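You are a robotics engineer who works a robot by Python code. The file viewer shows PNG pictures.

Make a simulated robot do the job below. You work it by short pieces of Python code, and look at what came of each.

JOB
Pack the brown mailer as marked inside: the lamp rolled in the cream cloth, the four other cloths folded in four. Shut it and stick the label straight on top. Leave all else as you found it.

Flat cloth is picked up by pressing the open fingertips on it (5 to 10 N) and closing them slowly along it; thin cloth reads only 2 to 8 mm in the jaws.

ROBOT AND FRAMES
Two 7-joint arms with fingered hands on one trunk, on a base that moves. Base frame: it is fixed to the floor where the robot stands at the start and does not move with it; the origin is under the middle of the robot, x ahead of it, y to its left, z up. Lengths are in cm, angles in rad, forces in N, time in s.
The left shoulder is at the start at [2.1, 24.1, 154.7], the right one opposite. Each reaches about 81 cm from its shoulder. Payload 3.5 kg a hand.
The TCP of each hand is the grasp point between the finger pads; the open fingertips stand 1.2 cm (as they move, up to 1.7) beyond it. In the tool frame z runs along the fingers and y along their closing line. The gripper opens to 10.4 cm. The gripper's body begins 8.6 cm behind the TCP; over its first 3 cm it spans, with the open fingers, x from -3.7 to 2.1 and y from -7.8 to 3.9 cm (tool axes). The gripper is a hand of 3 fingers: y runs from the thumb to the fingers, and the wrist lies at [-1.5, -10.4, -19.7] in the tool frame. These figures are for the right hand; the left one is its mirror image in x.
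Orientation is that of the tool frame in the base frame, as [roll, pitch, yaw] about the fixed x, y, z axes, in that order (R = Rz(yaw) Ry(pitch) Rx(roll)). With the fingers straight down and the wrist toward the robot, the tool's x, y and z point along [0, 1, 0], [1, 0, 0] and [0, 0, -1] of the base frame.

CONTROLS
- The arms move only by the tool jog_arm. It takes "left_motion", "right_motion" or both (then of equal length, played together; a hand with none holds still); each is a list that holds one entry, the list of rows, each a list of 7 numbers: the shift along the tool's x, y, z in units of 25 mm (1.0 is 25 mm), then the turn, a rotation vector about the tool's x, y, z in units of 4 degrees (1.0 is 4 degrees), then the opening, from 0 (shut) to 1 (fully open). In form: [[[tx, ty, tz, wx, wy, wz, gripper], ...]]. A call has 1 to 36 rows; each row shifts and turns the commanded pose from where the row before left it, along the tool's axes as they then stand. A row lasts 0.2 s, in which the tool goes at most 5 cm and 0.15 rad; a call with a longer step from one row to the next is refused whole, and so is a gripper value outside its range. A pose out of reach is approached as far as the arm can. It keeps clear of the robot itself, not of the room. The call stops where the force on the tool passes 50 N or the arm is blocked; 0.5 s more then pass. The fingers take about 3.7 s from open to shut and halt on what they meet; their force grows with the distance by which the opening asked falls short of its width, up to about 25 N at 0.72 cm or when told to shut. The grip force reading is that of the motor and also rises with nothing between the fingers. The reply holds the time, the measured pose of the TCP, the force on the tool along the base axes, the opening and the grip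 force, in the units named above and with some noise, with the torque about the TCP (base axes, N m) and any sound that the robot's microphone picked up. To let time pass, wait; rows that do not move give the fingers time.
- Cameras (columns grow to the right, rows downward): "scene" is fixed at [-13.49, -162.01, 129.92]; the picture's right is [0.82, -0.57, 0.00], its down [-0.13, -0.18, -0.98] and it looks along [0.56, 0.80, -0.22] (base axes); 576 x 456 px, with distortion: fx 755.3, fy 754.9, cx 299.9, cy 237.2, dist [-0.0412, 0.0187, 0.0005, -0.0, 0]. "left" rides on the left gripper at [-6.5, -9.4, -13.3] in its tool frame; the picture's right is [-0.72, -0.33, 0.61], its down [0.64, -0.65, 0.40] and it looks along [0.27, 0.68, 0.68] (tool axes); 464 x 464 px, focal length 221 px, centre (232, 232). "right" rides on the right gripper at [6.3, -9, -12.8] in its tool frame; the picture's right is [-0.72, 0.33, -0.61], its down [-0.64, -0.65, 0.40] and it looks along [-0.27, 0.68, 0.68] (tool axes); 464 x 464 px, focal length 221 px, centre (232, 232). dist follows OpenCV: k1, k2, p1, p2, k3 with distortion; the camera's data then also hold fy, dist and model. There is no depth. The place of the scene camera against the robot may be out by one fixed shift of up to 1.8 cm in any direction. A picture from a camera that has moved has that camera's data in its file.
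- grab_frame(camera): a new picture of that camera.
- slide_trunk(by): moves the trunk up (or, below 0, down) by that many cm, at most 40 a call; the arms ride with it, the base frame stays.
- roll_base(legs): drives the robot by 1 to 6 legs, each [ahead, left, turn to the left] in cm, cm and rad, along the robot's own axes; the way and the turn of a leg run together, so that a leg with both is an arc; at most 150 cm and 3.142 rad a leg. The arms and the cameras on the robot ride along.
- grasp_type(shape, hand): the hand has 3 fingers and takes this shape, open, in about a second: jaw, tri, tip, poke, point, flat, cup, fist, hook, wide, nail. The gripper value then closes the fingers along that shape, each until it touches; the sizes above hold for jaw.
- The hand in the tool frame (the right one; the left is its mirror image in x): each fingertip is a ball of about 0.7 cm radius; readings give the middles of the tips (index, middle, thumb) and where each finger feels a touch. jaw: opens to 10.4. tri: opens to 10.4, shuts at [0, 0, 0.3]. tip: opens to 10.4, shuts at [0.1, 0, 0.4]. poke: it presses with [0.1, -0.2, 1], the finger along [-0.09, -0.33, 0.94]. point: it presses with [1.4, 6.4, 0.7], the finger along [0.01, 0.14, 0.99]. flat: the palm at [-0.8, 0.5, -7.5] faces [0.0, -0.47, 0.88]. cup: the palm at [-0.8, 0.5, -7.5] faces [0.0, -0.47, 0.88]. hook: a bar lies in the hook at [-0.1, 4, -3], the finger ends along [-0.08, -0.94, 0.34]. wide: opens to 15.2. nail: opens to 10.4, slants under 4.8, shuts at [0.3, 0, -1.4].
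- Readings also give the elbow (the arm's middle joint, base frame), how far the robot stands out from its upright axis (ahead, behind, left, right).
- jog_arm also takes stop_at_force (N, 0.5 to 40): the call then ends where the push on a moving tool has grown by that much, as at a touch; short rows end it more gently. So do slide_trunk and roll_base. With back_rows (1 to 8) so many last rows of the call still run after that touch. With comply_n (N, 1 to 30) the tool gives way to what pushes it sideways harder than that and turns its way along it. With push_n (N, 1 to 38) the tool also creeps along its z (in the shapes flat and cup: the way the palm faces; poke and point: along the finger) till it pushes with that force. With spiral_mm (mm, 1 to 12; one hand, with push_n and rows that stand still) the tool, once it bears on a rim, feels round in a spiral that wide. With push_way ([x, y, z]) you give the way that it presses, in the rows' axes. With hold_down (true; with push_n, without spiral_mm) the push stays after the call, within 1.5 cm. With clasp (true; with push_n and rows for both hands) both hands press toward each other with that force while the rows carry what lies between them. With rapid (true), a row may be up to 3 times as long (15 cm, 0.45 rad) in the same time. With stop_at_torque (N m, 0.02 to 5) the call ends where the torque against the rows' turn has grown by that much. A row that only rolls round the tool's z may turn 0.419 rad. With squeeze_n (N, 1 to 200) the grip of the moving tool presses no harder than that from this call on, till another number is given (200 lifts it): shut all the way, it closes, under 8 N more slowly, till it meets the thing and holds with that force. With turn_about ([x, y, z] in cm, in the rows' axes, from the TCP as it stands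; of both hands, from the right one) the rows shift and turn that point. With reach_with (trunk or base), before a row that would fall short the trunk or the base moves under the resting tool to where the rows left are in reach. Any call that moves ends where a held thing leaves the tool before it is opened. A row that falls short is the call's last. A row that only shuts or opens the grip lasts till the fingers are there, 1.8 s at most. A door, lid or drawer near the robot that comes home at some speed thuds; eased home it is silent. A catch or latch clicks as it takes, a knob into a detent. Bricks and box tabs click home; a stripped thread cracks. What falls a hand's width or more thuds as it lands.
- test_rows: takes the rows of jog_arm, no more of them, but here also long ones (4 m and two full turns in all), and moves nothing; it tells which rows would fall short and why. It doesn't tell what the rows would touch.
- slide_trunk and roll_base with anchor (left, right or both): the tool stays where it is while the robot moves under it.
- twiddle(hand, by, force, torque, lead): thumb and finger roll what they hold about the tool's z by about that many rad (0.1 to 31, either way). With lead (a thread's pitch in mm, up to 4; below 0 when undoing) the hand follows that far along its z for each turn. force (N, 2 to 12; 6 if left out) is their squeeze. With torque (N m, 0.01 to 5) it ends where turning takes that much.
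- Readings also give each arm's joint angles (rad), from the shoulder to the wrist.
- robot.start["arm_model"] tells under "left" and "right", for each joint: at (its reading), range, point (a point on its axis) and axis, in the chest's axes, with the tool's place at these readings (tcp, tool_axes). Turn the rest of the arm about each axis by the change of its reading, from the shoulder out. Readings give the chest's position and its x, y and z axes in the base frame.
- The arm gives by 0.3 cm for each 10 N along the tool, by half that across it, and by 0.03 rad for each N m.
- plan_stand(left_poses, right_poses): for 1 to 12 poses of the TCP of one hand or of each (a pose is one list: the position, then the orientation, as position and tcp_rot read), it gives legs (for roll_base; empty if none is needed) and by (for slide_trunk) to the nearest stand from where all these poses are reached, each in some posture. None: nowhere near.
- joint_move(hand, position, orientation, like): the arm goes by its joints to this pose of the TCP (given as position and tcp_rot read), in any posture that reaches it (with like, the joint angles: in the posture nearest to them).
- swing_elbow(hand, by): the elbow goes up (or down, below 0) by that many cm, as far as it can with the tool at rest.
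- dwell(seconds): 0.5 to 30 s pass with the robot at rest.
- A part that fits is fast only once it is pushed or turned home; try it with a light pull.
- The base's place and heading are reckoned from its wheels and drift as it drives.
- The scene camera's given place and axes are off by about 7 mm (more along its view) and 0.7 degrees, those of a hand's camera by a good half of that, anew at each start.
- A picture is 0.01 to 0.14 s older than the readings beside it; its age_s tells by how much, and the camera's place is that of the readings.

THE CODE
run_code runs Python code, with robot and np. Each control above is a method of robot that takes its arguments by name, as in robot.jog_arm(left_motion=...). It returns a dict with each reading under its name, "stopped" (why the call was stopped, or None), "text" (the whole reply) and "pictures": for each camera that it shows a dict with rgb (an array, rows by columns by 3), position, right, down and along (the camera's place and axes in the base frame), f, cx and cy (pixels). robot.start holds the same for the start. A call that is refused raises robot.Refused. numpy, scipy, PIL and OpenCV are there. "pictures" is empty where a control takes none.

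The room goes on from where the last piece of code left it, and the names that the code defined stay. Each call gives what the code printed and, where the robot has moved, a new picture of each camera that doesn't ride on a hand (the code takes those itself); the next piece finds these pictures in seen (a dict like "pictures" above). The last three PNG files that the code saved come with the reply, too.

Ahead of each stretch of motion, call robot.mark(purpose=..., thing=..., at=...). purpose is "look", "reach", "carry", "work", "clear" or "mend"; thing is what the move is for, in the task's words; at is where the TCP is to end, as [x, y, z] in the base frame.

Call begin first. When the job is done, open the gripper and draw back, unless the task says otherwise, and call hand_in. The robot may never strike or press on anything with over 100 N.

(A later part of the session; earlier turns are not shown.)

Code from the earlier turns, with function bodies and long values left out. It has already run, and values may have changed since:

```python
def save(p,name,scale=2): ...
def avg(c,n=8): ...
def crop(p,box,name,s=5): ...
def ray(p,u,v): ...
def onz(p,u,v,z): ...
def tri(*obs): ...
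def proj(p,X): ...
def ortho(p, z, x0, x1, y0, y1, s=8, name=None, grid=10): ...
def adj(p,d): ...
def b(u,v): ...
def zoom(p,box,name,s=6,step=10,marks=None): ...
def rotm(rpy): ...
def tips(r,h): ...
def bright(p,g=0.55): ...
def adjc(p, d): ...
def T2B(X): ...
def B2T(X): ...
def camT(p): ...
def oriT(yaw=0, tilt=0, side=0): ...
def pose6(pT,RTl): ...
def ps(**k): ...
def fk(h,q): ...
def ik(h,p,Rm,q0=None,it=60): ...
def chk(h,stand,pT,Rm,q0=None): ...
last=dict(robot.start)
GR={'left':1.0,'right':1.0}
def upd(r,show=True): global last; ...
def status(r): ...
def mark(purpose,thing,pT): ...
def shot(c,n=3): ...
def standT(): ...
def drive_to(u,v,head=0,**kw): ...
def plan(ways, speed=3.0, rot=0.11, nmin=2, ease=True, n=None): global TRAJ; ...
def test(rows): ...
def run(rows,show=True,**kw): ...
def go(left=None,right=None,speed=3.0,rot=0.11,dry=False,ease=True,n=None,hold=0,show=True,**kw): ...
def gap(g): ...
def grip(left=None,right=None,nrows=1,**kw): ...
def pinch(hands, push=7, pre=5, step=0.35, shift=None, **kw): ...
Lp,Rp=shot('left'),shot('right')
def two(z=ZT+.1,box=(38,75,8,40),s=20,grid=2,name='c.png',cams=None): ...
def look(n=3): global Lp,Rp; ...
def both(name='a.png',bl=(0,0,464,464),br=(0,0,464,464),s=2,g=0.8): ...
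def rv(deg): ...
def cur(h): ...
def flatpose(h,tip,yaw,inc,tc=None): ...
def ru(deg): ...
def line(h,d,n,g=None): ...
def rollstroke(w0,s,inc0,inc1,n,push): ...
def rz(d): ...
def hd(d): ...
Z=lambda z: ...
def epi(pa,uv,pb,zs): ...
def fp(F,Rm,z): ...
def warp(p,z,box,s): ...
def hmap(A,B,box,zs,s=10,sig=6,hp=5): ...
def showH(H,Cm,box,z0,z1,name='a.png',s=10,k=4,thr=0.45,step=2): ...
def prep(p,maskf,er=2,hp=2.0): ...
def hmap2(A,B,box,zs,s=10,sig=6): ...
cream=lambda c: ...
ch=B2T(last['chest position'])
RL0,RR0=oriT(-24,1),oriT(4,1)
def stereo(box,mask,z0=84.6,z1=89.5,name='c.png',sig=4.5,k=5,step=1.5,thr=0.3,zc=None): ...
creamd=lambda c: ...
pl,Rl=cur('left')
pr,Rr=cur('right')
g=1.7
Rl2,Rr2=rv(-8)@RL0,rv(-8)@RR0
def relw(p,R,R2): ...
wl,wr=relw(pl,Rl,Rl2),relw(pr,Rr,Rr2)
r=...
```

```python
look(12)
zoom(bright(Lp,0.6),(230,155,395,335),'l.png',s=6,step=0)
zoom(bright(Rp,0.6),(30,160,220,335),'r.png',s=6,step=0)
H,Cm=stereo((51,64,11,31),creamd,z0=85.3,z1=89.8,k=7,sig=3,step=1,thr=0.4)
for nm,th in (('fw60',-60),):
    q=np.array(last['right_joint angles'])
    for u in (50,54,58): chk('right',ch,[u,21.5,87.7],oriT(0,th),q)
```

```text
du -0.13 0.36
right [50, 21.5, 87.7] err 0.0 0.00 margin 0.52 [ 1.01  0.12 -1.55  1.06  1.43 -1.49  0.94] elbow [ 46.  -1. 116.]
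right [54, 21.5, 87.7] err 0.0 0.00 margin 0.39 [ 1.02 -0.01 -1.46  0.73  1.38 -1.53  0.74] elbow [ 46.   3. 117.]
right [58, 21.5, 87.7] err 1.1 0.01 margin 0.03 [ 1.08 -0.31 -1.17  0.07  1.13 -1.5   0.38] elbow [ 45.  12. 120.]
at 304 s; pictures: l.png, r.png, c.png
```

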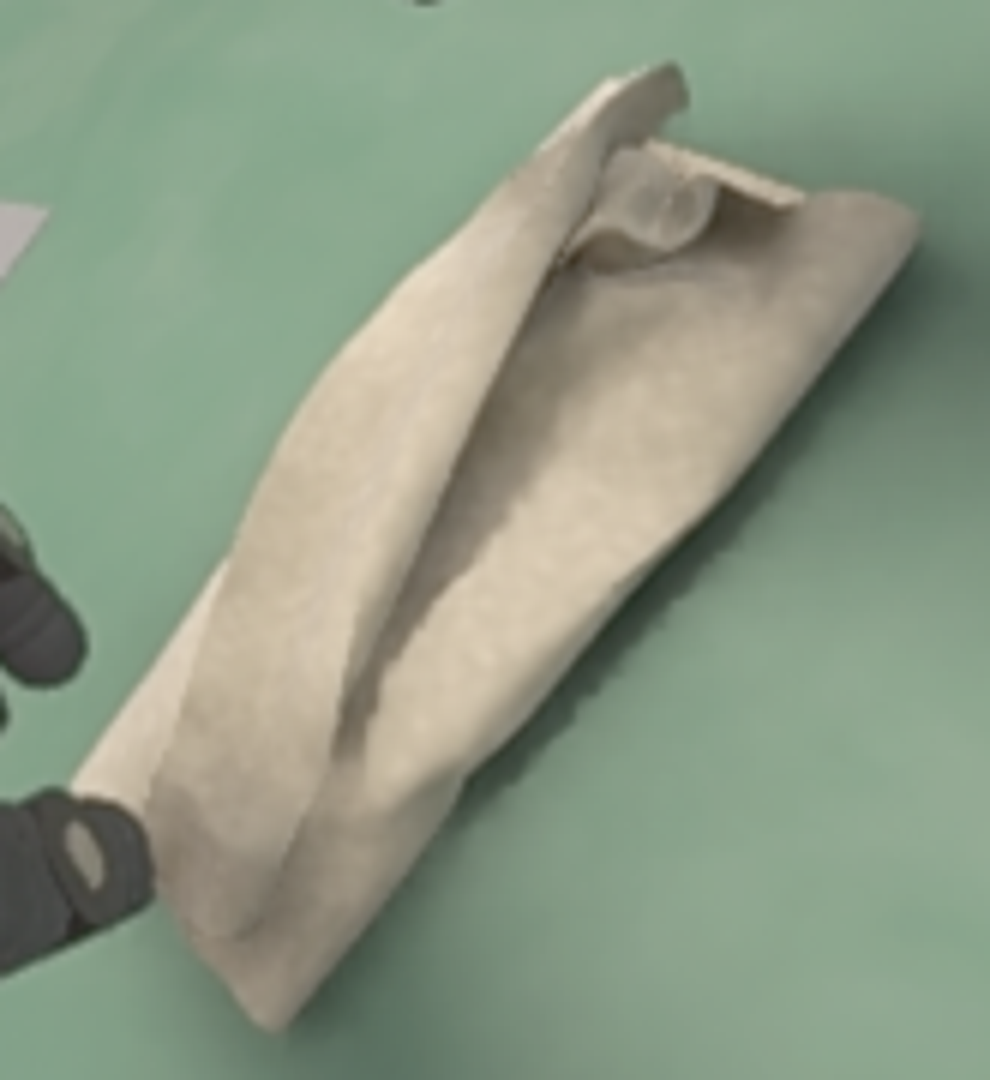

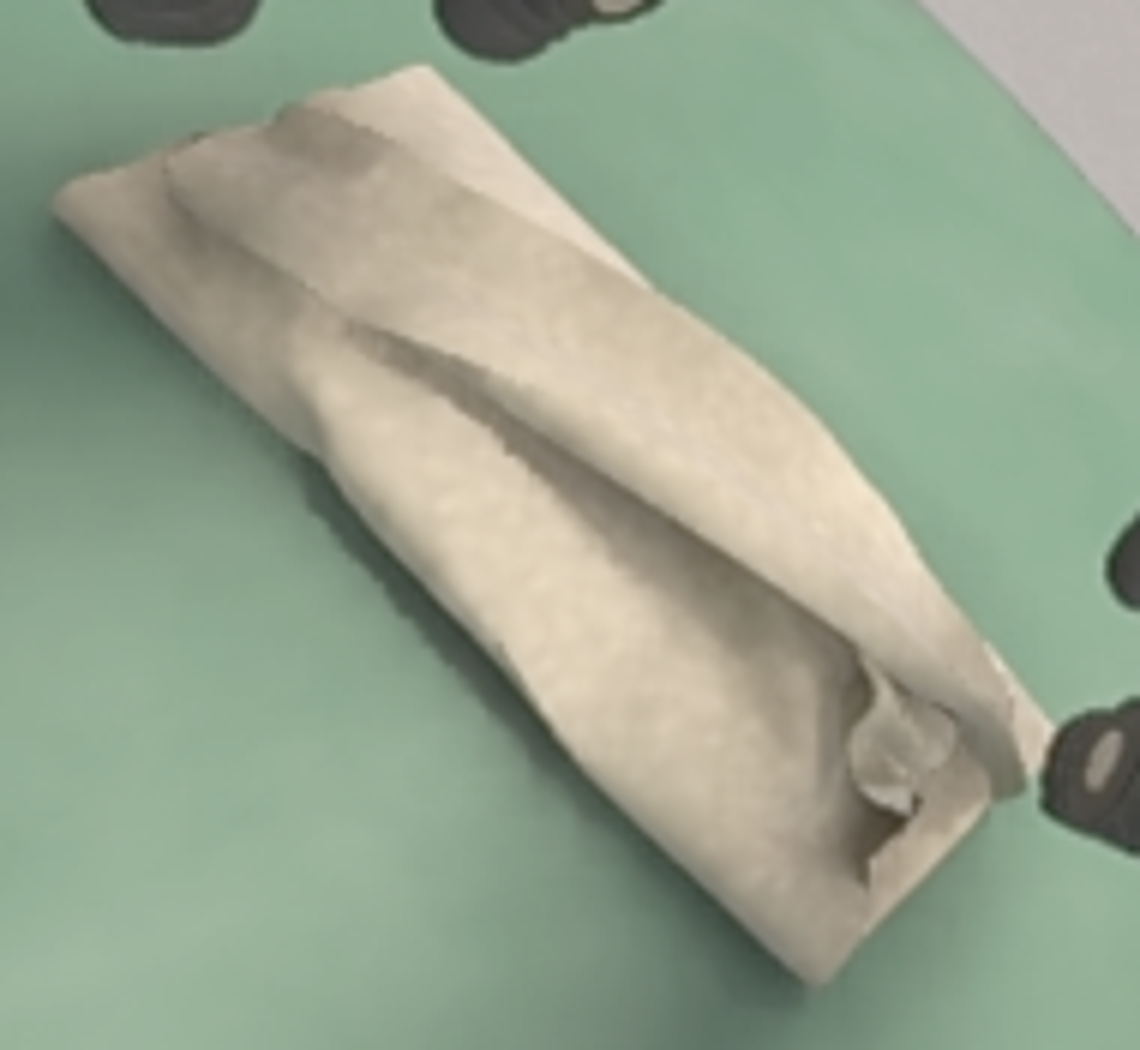

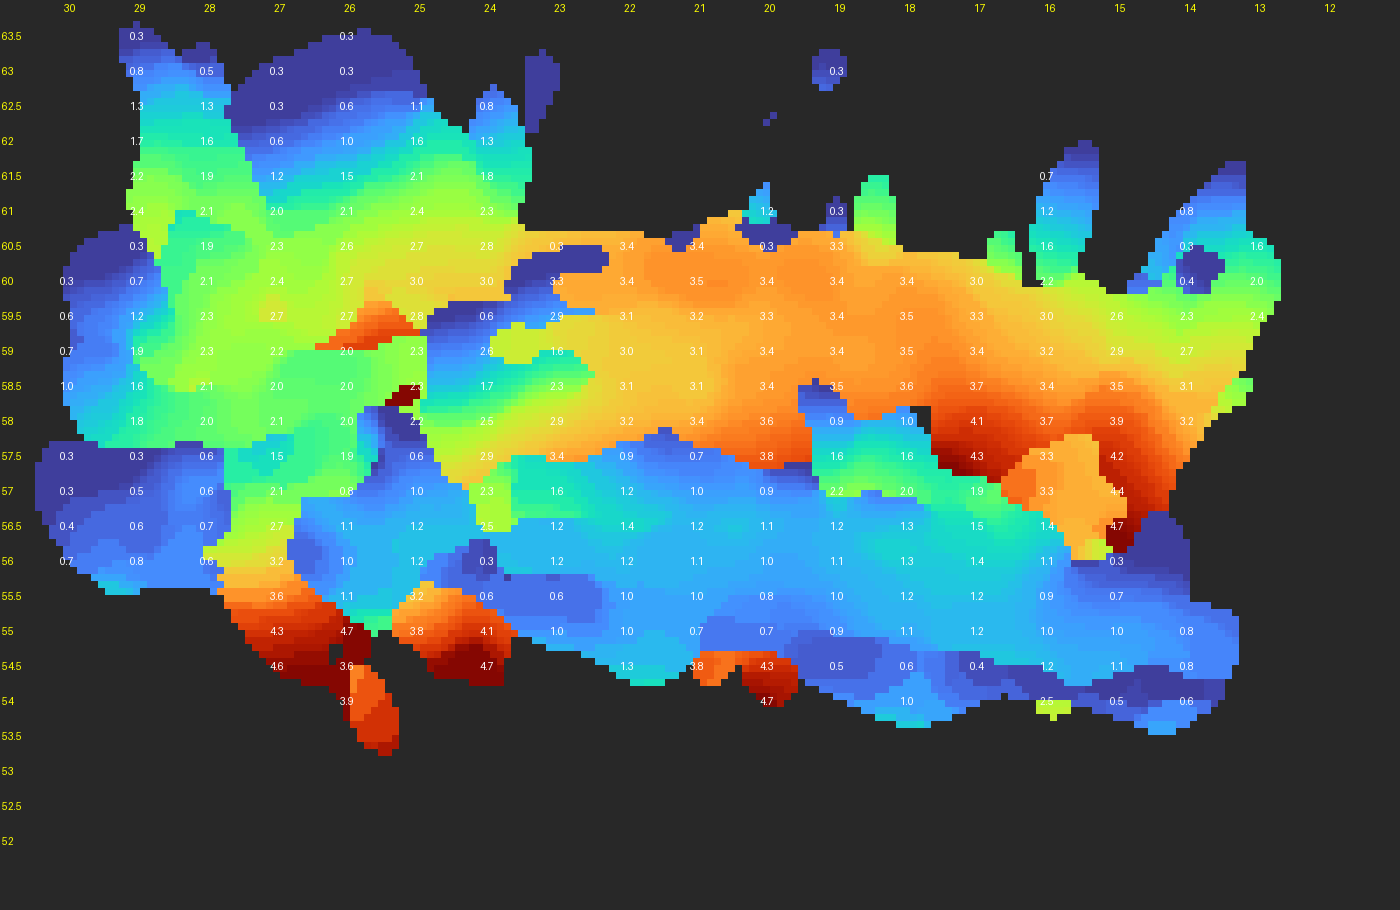

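```python
R0=oriT(0,1);g=4.5
def tcpF(u,z,v=21.7): return [u-3.0,v,z+0.35]
wl=[([58,38,97],oriT(-22,2),gap(3)),([59,45,97],oriT(-18,0),gap(4.5))]
wr=[([53.8,18,93],oriT(2,4),gap(3)),(tcpF(55.8,89.6),R0,gap(g))]
w2=[(tcpF(56.1,88.4),R0,gap(g)),(tcpF(60.3,88.4),R0,gap(g)),(tcpF(62.6,87.9),R0,gap(g)),(tcpF(63.0,87.3),R0,gap(g))]
r=go(left=wl,right=wr,speed=2,dry=True)
if 'every row' in r['text']:
    mark('mend','cream cloth',w2[-1][0])
    r=go(left=wl,right=wr,speed=2,show=False)
    r=go(right=w2[:2]+[(tcpF(62.8,88.2),R0,gap(g))],speed=0.7)
    look(6);both('b.png',(290,90,464,290),(60,170,330,400),s=4)
```

```text
TEST 12 rows: every row is in reach
left fingertips at the last pose, as now bent (base frame): [[69.9, 26.3, 96.6], [70.9, 27.7, 96.7], [67.5, 28.6, 96.8]]
right fingertips at the last pose, as now bent (base frame): [[58.3, 7.1, 89.6], [58.0, 5.4, 89.6], [55.2, 7.3, 89.6]]
t 310.2 stopped: None
  left [59.11 45.02 97.04] z [-0.  0. -1.] y [ 0.95 -0.31 -0.  ] F [0.3 0.4 0.1] gap 4.39 gf 0.1 elb [ 28.  66. 109.]
  right [59.79 21.7  88.52] z [ 0.02  0.   -1.  ] y [ 1.   -0.01  0.02] F [-0.3  0.1  2.8] gap 4.43 gf 0.0 elb [ 33.  -2. 105.]
  > right_touch: [-, [-1.2, 2.66, 1.13], -]
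  > right joints allow a turn about the tool's z of: [0.698, -2.618]
at 310 s; pictures: scene, b.png
```

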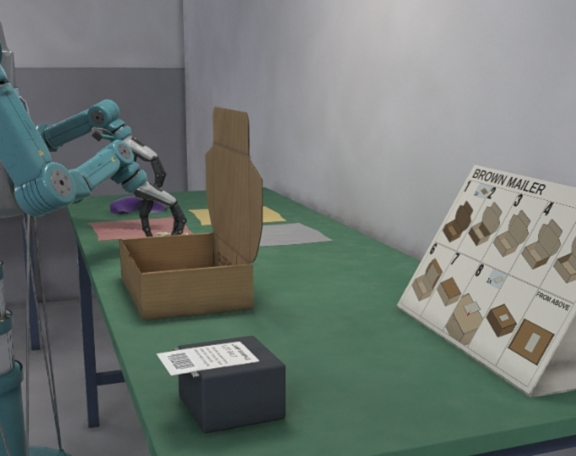

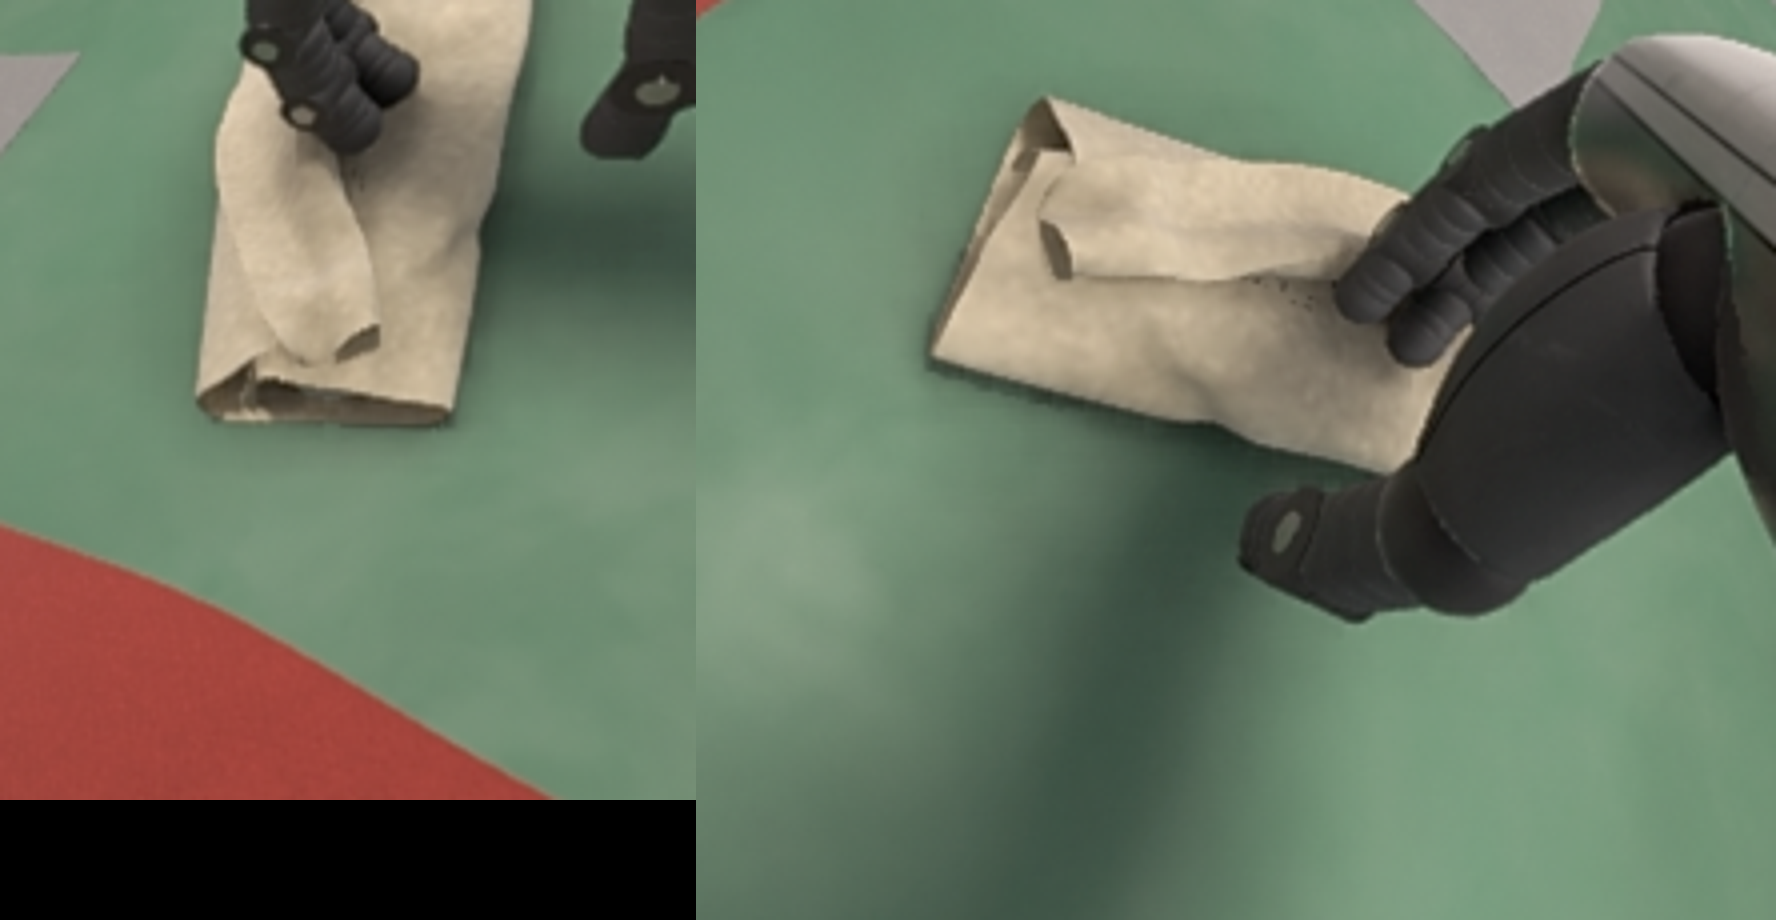

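```python
look(12)
two(86.5,box=(52,72,10,34),s=30,name='a.png')
zoom(bright(Lp,0.6),(330,140,420,210),'l.png',s=14,step=0)
H,Cm=stereo((54,70,11,31),creamd,z0=84.8,z1=89.8,k=6,sig=3.5,step=1,thr=0.35)
print([B2T(t).round(1) for t in tips(last,'right')])
```

```text
du -0.25 0.13
[array([62.7, 22.3, 88.3]), array([62.8, 20.6, 88.4]), array([56.8, 21.7, 88.3])]
at 310 s; pictures: a.png, l.png, c.png
```

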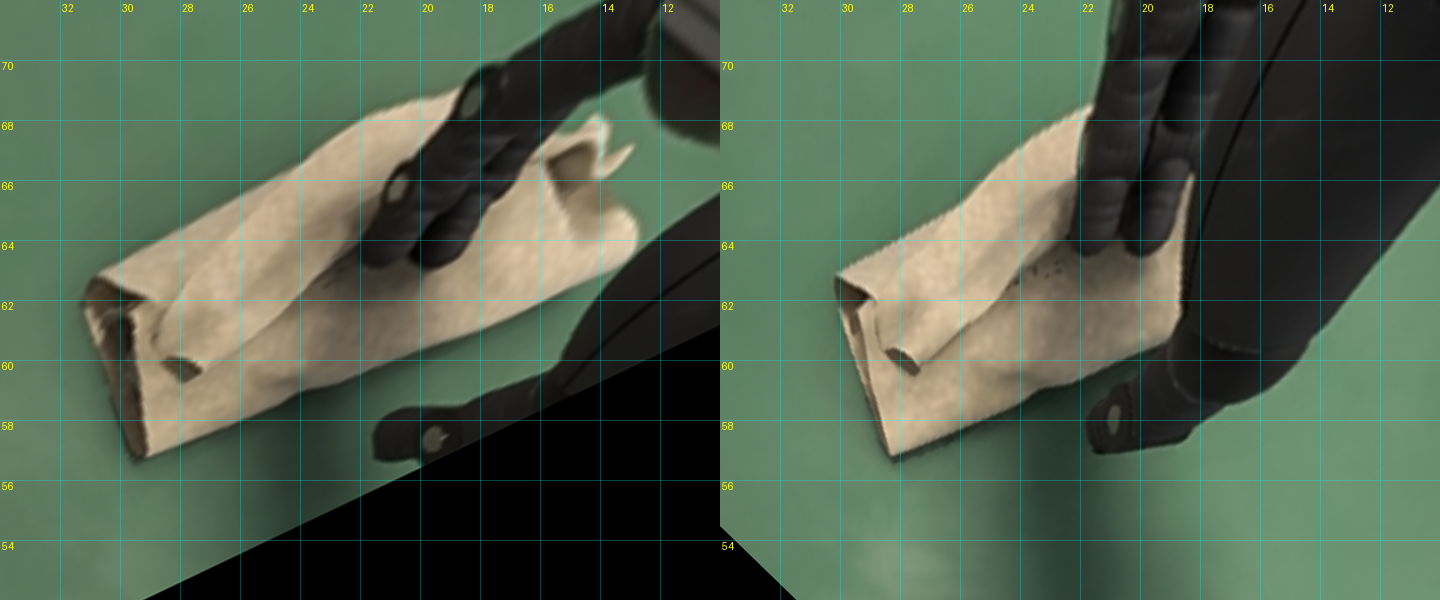

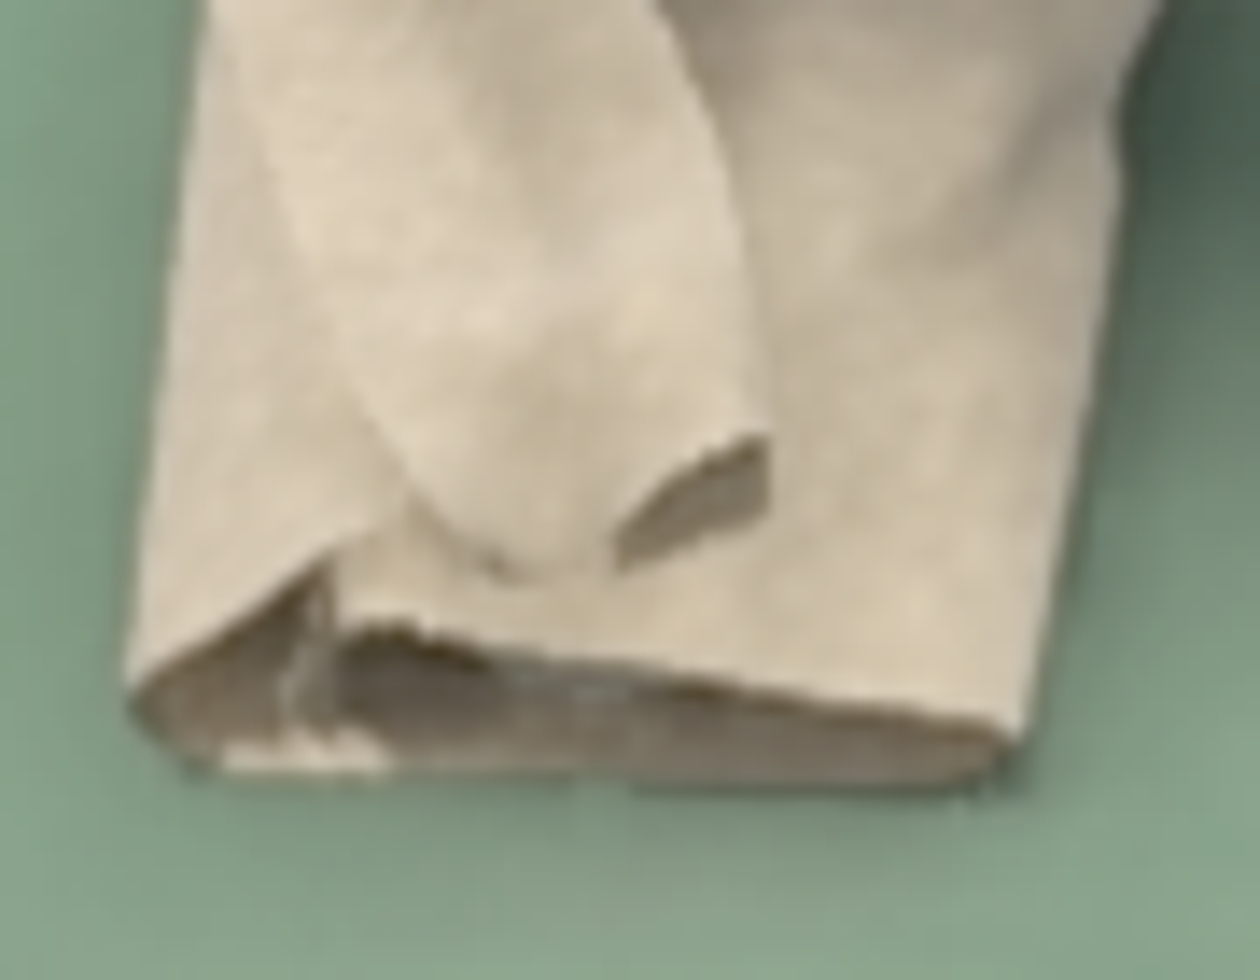

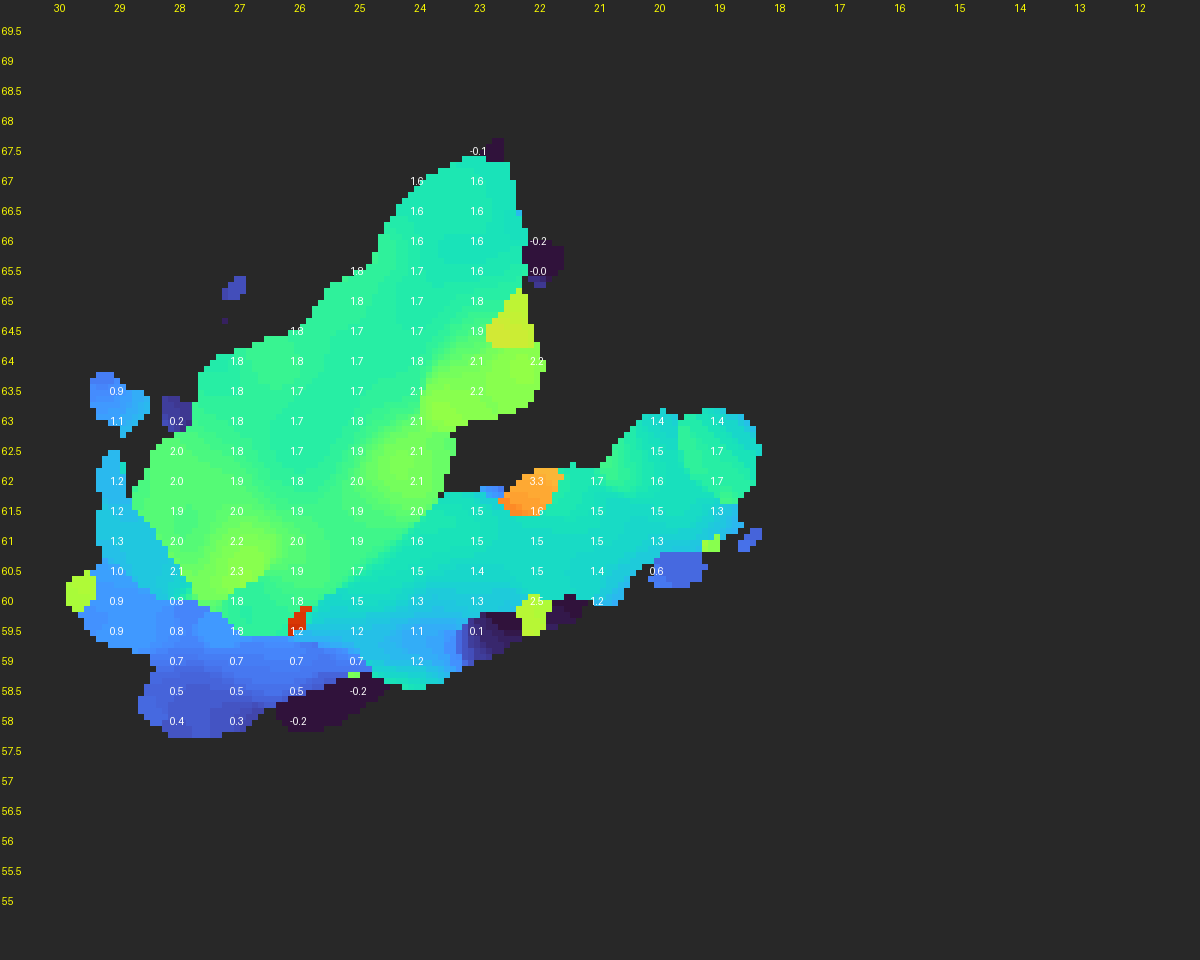

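```python
Rg=oriT(21,1)
mark('reach','lamp rolled in the cream cloth',[62.3,23,86.7])
r=go(right=[([59.8,21.7,89.6],oriT(2,1),gap(4.5)),([62.0,22.7,90.6],Rg,gap(4.3))],speed=1.0)
look(12)
two(87.3,box=(54,72,10,34),s=30,name='a.png')
H,Cm=stereo((55,70,13,31),creamd,z0=84.8,z1=89.8,k=7,sig=3.5,step=1,thr=0.3)
both('b.png',(310,50,440,210),(90,180,310,380),s=5)
```

```text
t 312.2 stopped: None
  left [59.13 45.02 97.04] z [-0.  0. -1.] y [ 0.95 -0.31 -0.  ] F [ 0.6 -0.2  0. ] gap 4.39 gf 0.0 elb [ 28.  66. 109.]
  right [62.01 22.71 90.65] z [ 0.01  0.   -1.  ] y [0.93 0.36 0.01] F [ 0.8  0.  -0.2] gap 4.32 gf 0.1 elb [ 36.  -5. 107.]
  > right joints allow a turn about the tool's z of: [1.047, -2.094]
du -0.17 0.16
at 312 s; pictures: scene, a.png, c.png, b.png
```

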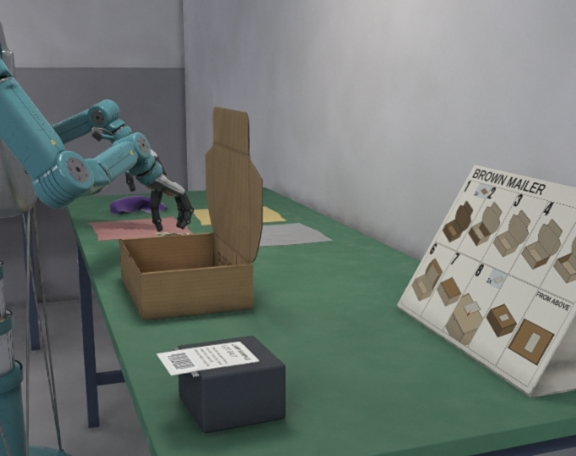

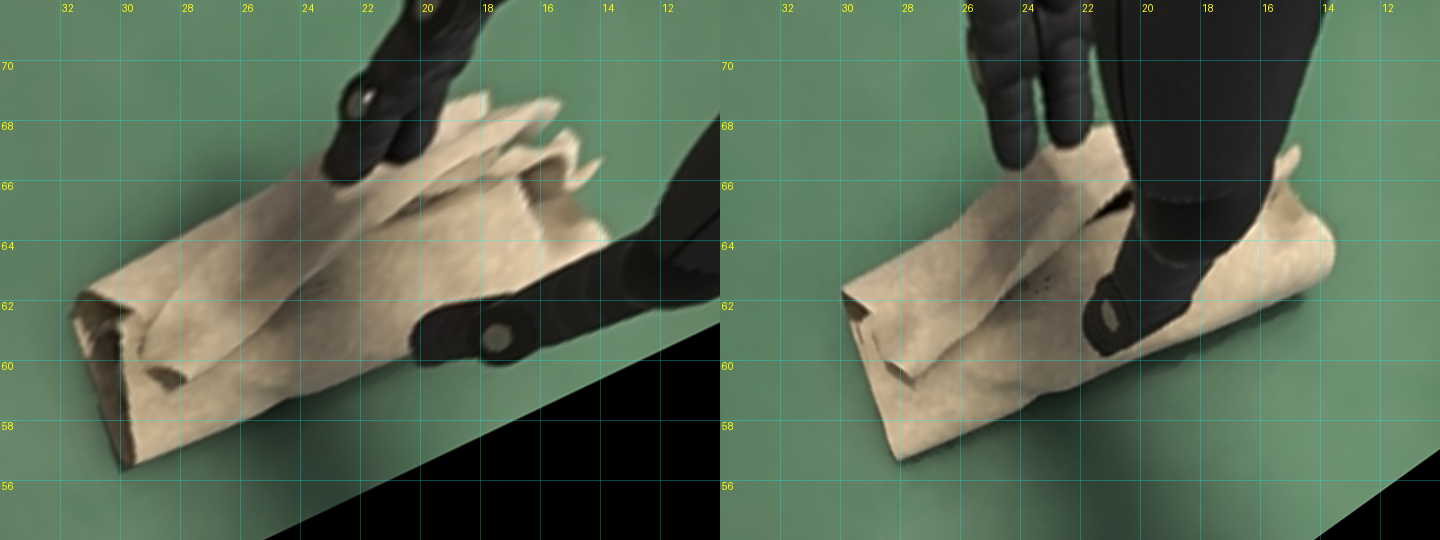

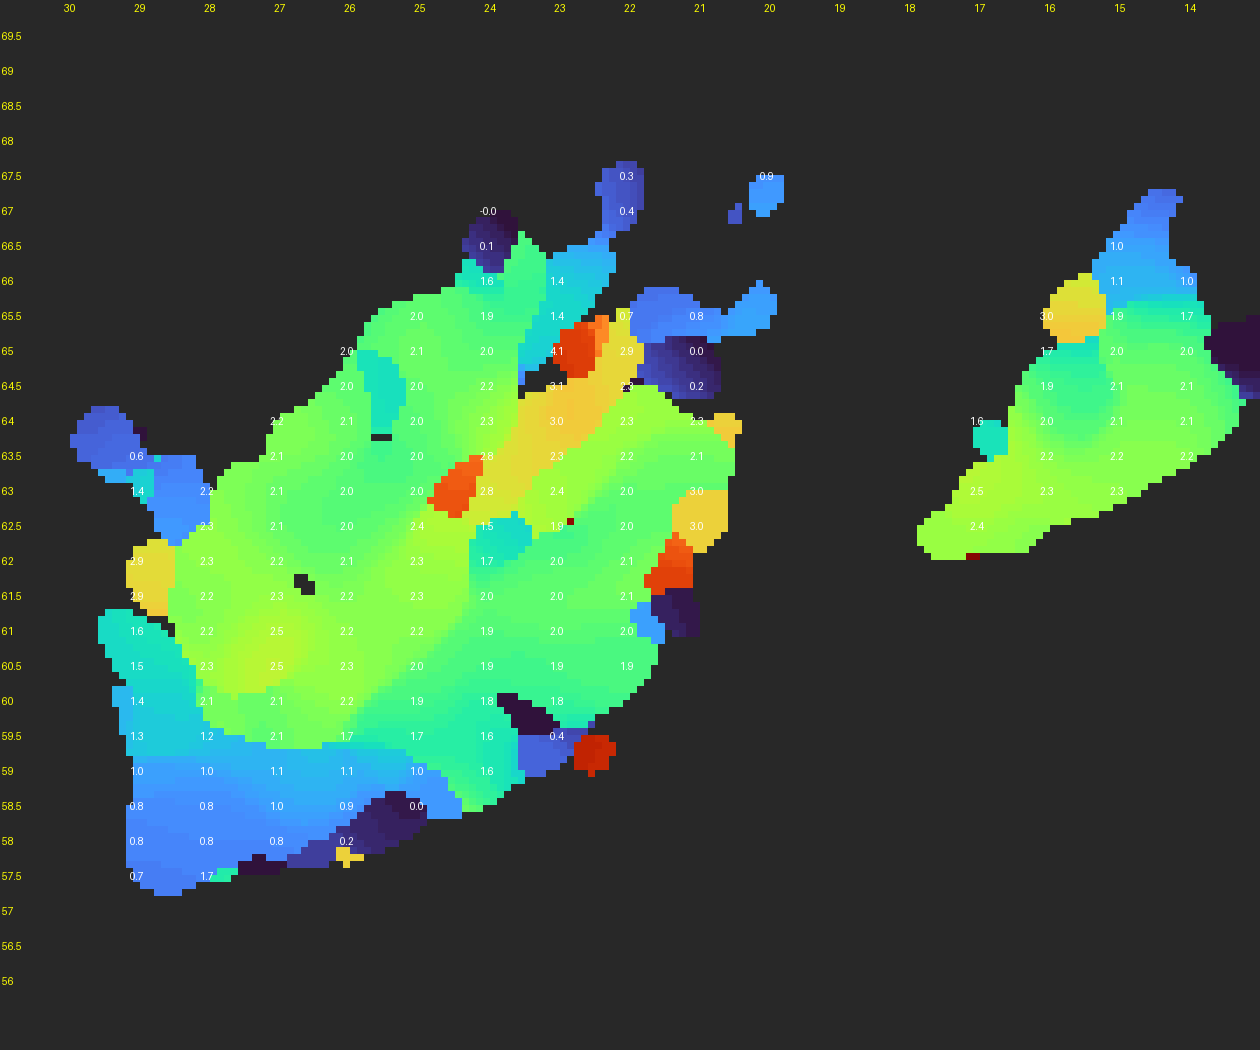

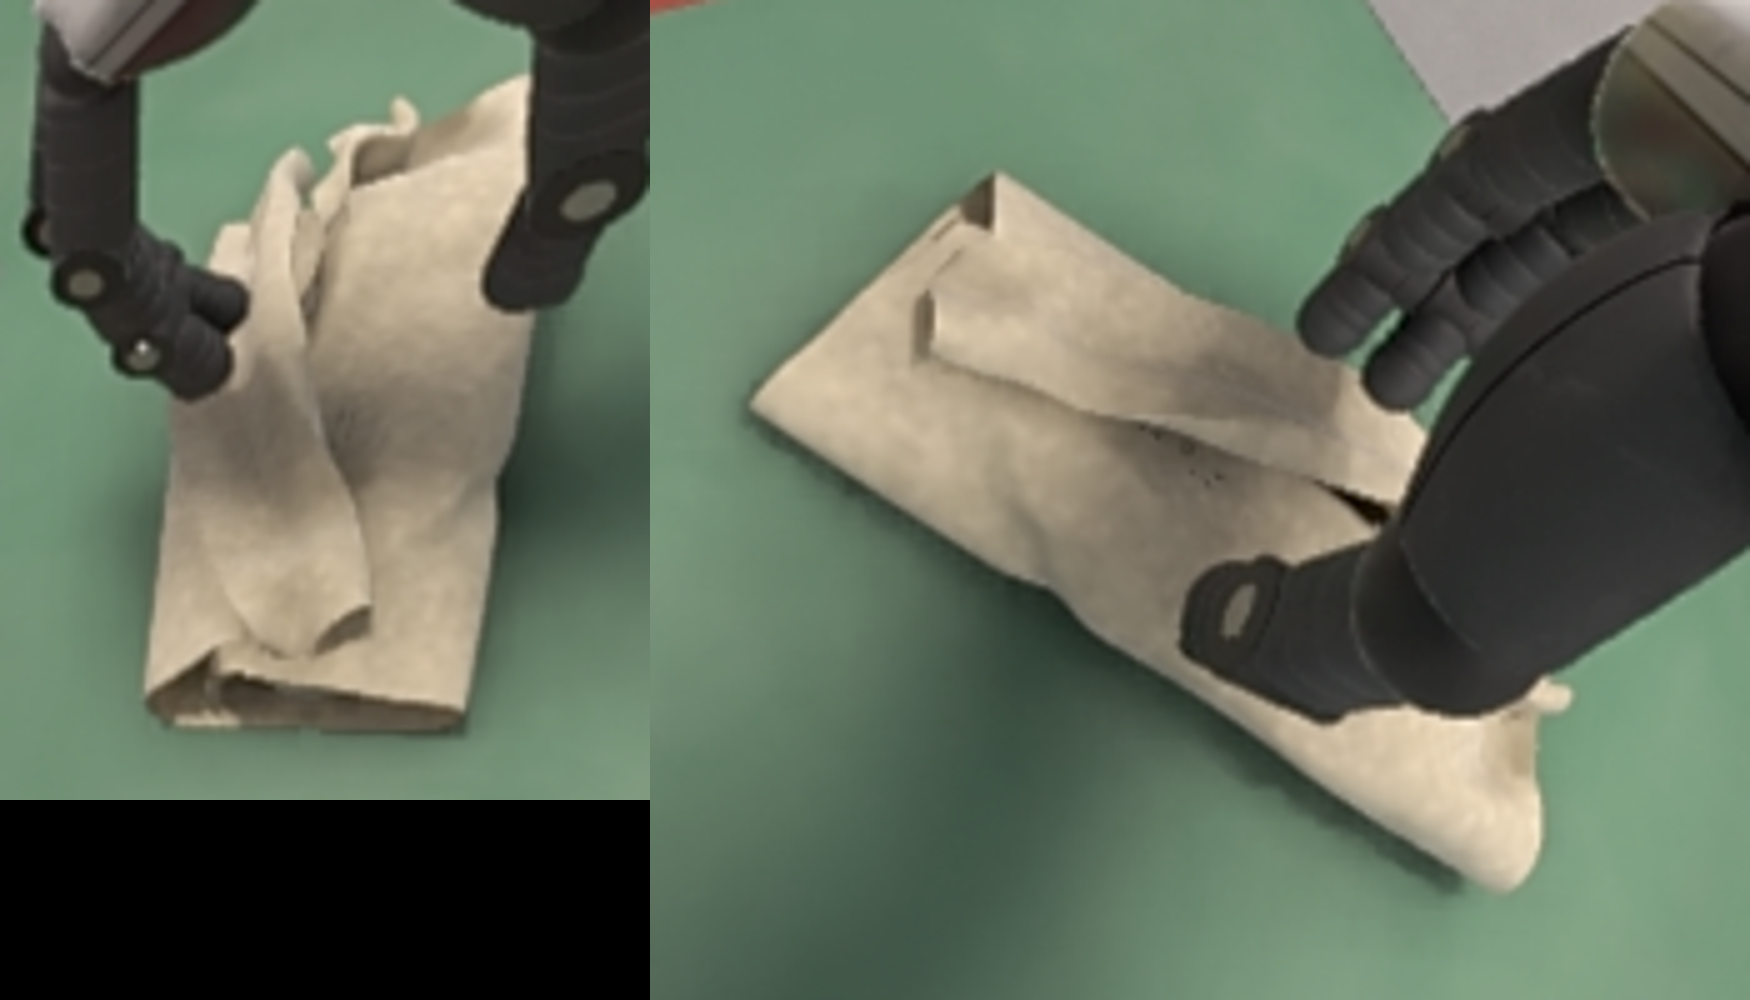

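```python
a0=np.array([63.2,21.7,0]);e=np.array([*hd(21)[:2],0]) if len(hd(21))>=2 else None
def wp(sF,zc,g): return (a0+e*(sF-g/2-0.72)+[0,0,zc+0.35],Rg,gap(g))
w=[wp(0.9,89.1,4.3),wp(0.9,88.55,4.3),wp(1.4,88.5,4.3),wp(1.95,88.2,4.3),wp(2.2,87.6,4.2),wp(2.2,86.5,3.1)]
r=go(right=w,speed=0.5,stop_at_force=4)
look(6);both('b.png',(310,50,440,210),(70,180,310,380),s=5)
```

```text
t 315.7 stopped: stopped in row 14 (right hand): the force on the tool changed by as much as was asked; the commanded pose now lies on the row's line, as far along as the tool got
  left [59.11 45.03 97.04] z [-0.  0. -1.] y [ 0.95 -0.31 -0.  ] F [ 0.2 -0.1  0. ] gap 4.39 gf 0.0 elb [ 28.  66. 109.]
  right [63.04 21.68 87.24] z [ 0.02  0.01 -1.  ] y [0.93 0.36 0.02] F [ 1.3 -0.2  2.5] gap 2.34 gf 8.0 elb [ 35.  -5. 107.]
  > right_touch: [-, [-1.08, 1.23, 0.38], [0.04, -0.89, 0.2]]
  > right joints allow a turn about the tool's z of: [1.047, -1.745]
  > stopped in row 14 (right hand): the force on the tool changed by as much as was asked; the commanded pose now lies on the row's line, as far along as the tool got
at 316 s; pictures: scene, b.png
```

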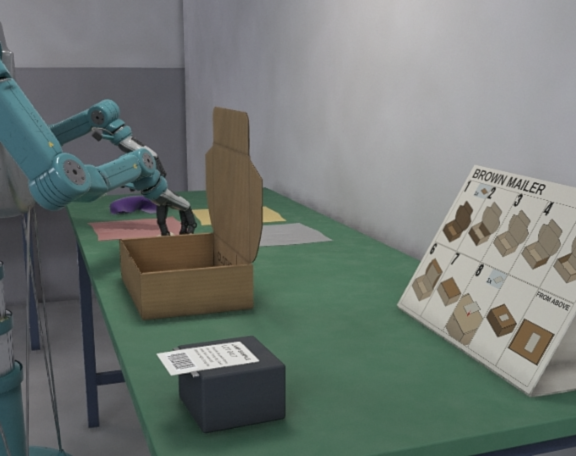

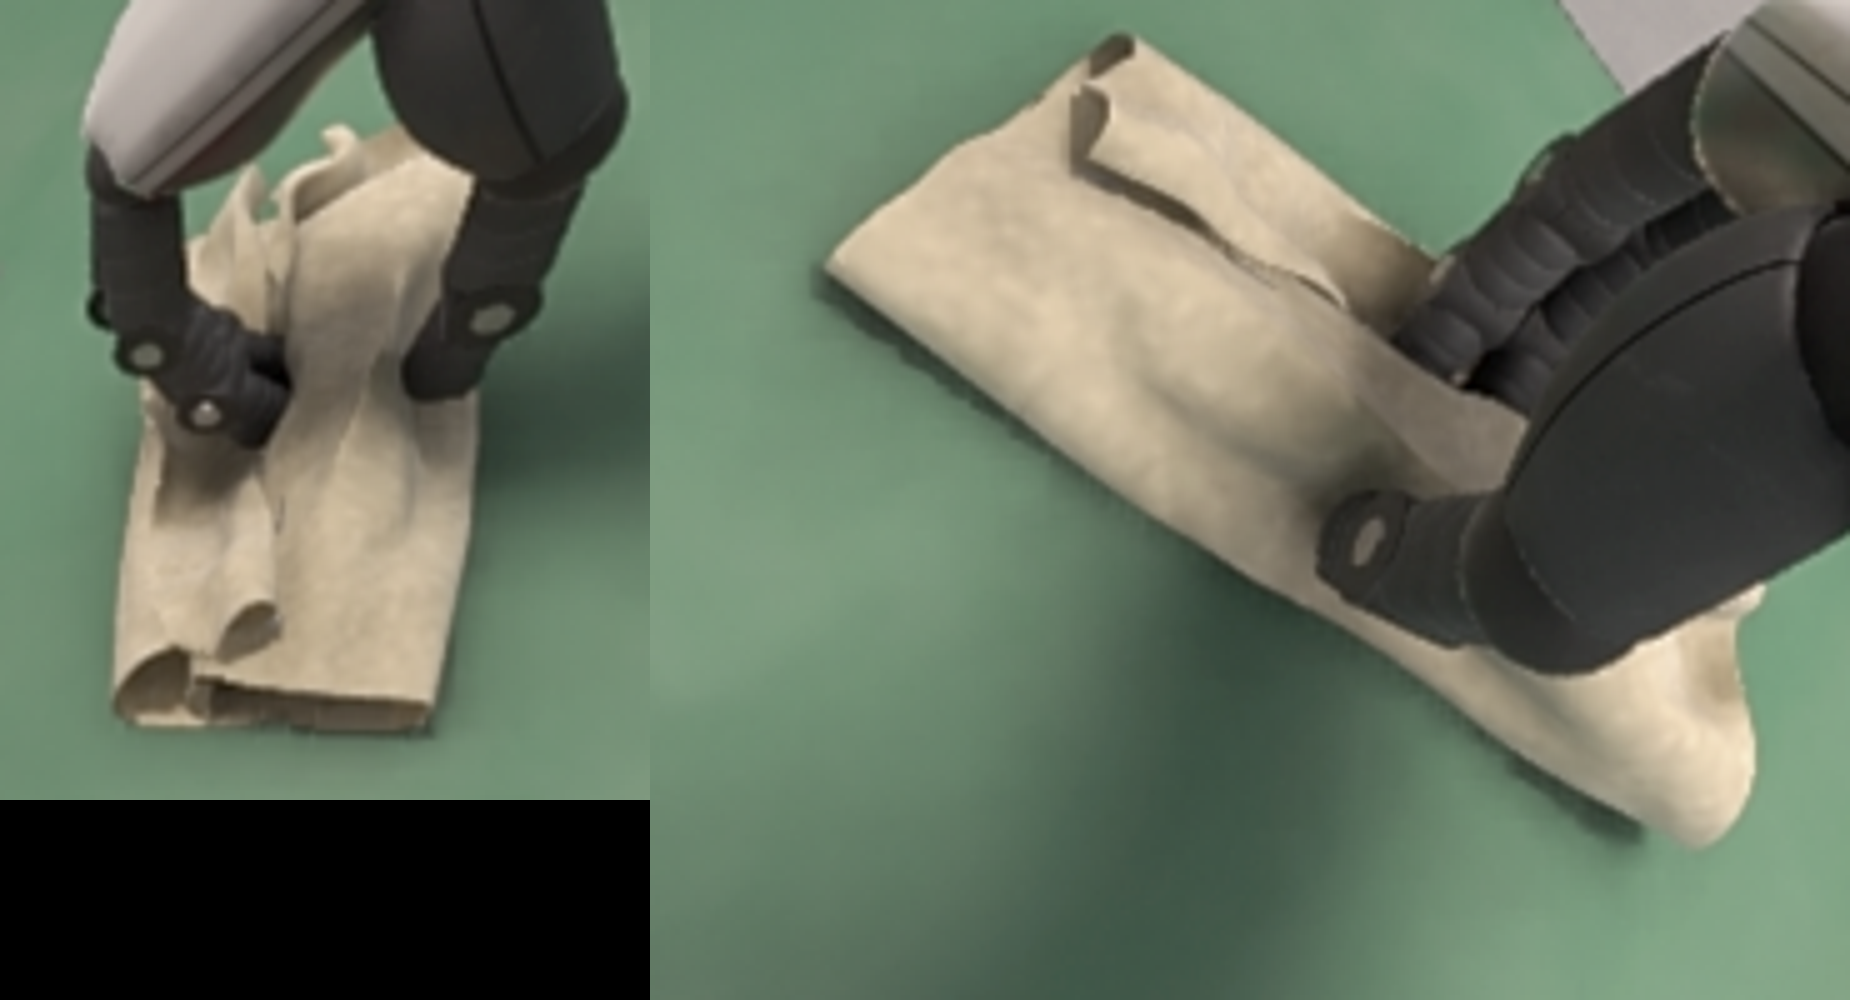

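```python
q=np.array(last['right_joint angles'])
for p_,R_ in (([59,27,99],oriT(75,-5)),([57,30,101],oriT(90,-10)),([57,14,87.7],oriT(90,-62)),([57,15,86.8],oriT(90,0))): q=chk('right',ch,p_,R_,q)
GR['right']=0.0
mark('mend','lamp rolled in the cream cloth',[57,14,87.7])
r=grip(right=0,nrows=2,squeeze_n=9)
wr=[([62.8,21.7,89.5],Rg,0),([61,23,94],oriT(35,-2),0)]
r=go(right=wr,speed=0.9)
look(6);both('b.png',(290,0,464,210),(70,160,340,400),s=4)
```

```text
right [59, 27, 99] err 0.0 0.00 margin 0.72 [ 1.03  0.32 -1.29  1.62  1.13 -1.13 -0.12] elbow [ 46.  -7. 118.]
right [57, 30, 101] err 0.0 0.00 margin 0.59 [ 1.18  0.19 -1.4   1.52  1.32 -1.19 -0.31] elbow [ 48.  -3. 121.]
right [57, 14, 87.7] err 0.0 0.00 margin 0.36 [ 1.06 -0.04 -1.73  1.01  1.01 -1.61 -0.38] elbow [ 46.   4. 117.]
right [57, 15, 86.8] err 0.0 0.00 margin 0.97 [ 0.71  0.57 -1.15  1.49  1.4  -0.97 -0.95] elbow [ 38. -14. 113.]
t 316.6 stopped: None
  left [59.12 45.02 97.04] z [-0.  0. -1.] y [ 0.95 -0.31 -0.  ] F [ 0.1 -0.2 -0.1] gap 4.39 gf 0.0 elb [ 28.  66. 109.]
  right [63.04 21.67 87.1 ] z [ 0.01  0.01 -1.  ] y [0.93 0.36 0.02] F [ 0.9 -0.1  3.1] gap 2.13 gf 9.3 elb [ 35.  -5. 107.]
  > left_mean force: [0.23, -0.36, -0.14]
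  > right_mean force: [0.94, -0.28, 2.88]
  > right_touch: [[0.57, 1.07, 0.37], [-1.11, 1.04, 0.41], [-0.02, -0.99, 0.24]]
  > right joints allow a turn about the tool's z of: [1.047, -1.745]
t 319.4 stopped: None
  left [59.13 45.02 97.04] z [-0.  0. -1.] y [ 0.95 -0.31 -0.  ] F [ 0.1 -0.2 -0.4] gap 4.39 gf 0.0 elb [ 28.  66. 109.]
  right [61.01 22.94 94.03] z [-0.03 -0.02 -1.  ] y [ 0.82  0.57 -0.03] F [ 0.7  0.2 -1. ] gap 2.11 gf 8.9 elb [ 38.  -6. 109.]
  > right_touch: [[0.59, 1.12, 0.37], [-1.1, 1.07, 0.42], [-0.04, -1.06, 0.35]]
  > right joints allow a turn about the tool's z of: [1.396, -1.92]
at 319 s; pictures: scene, b.png
```

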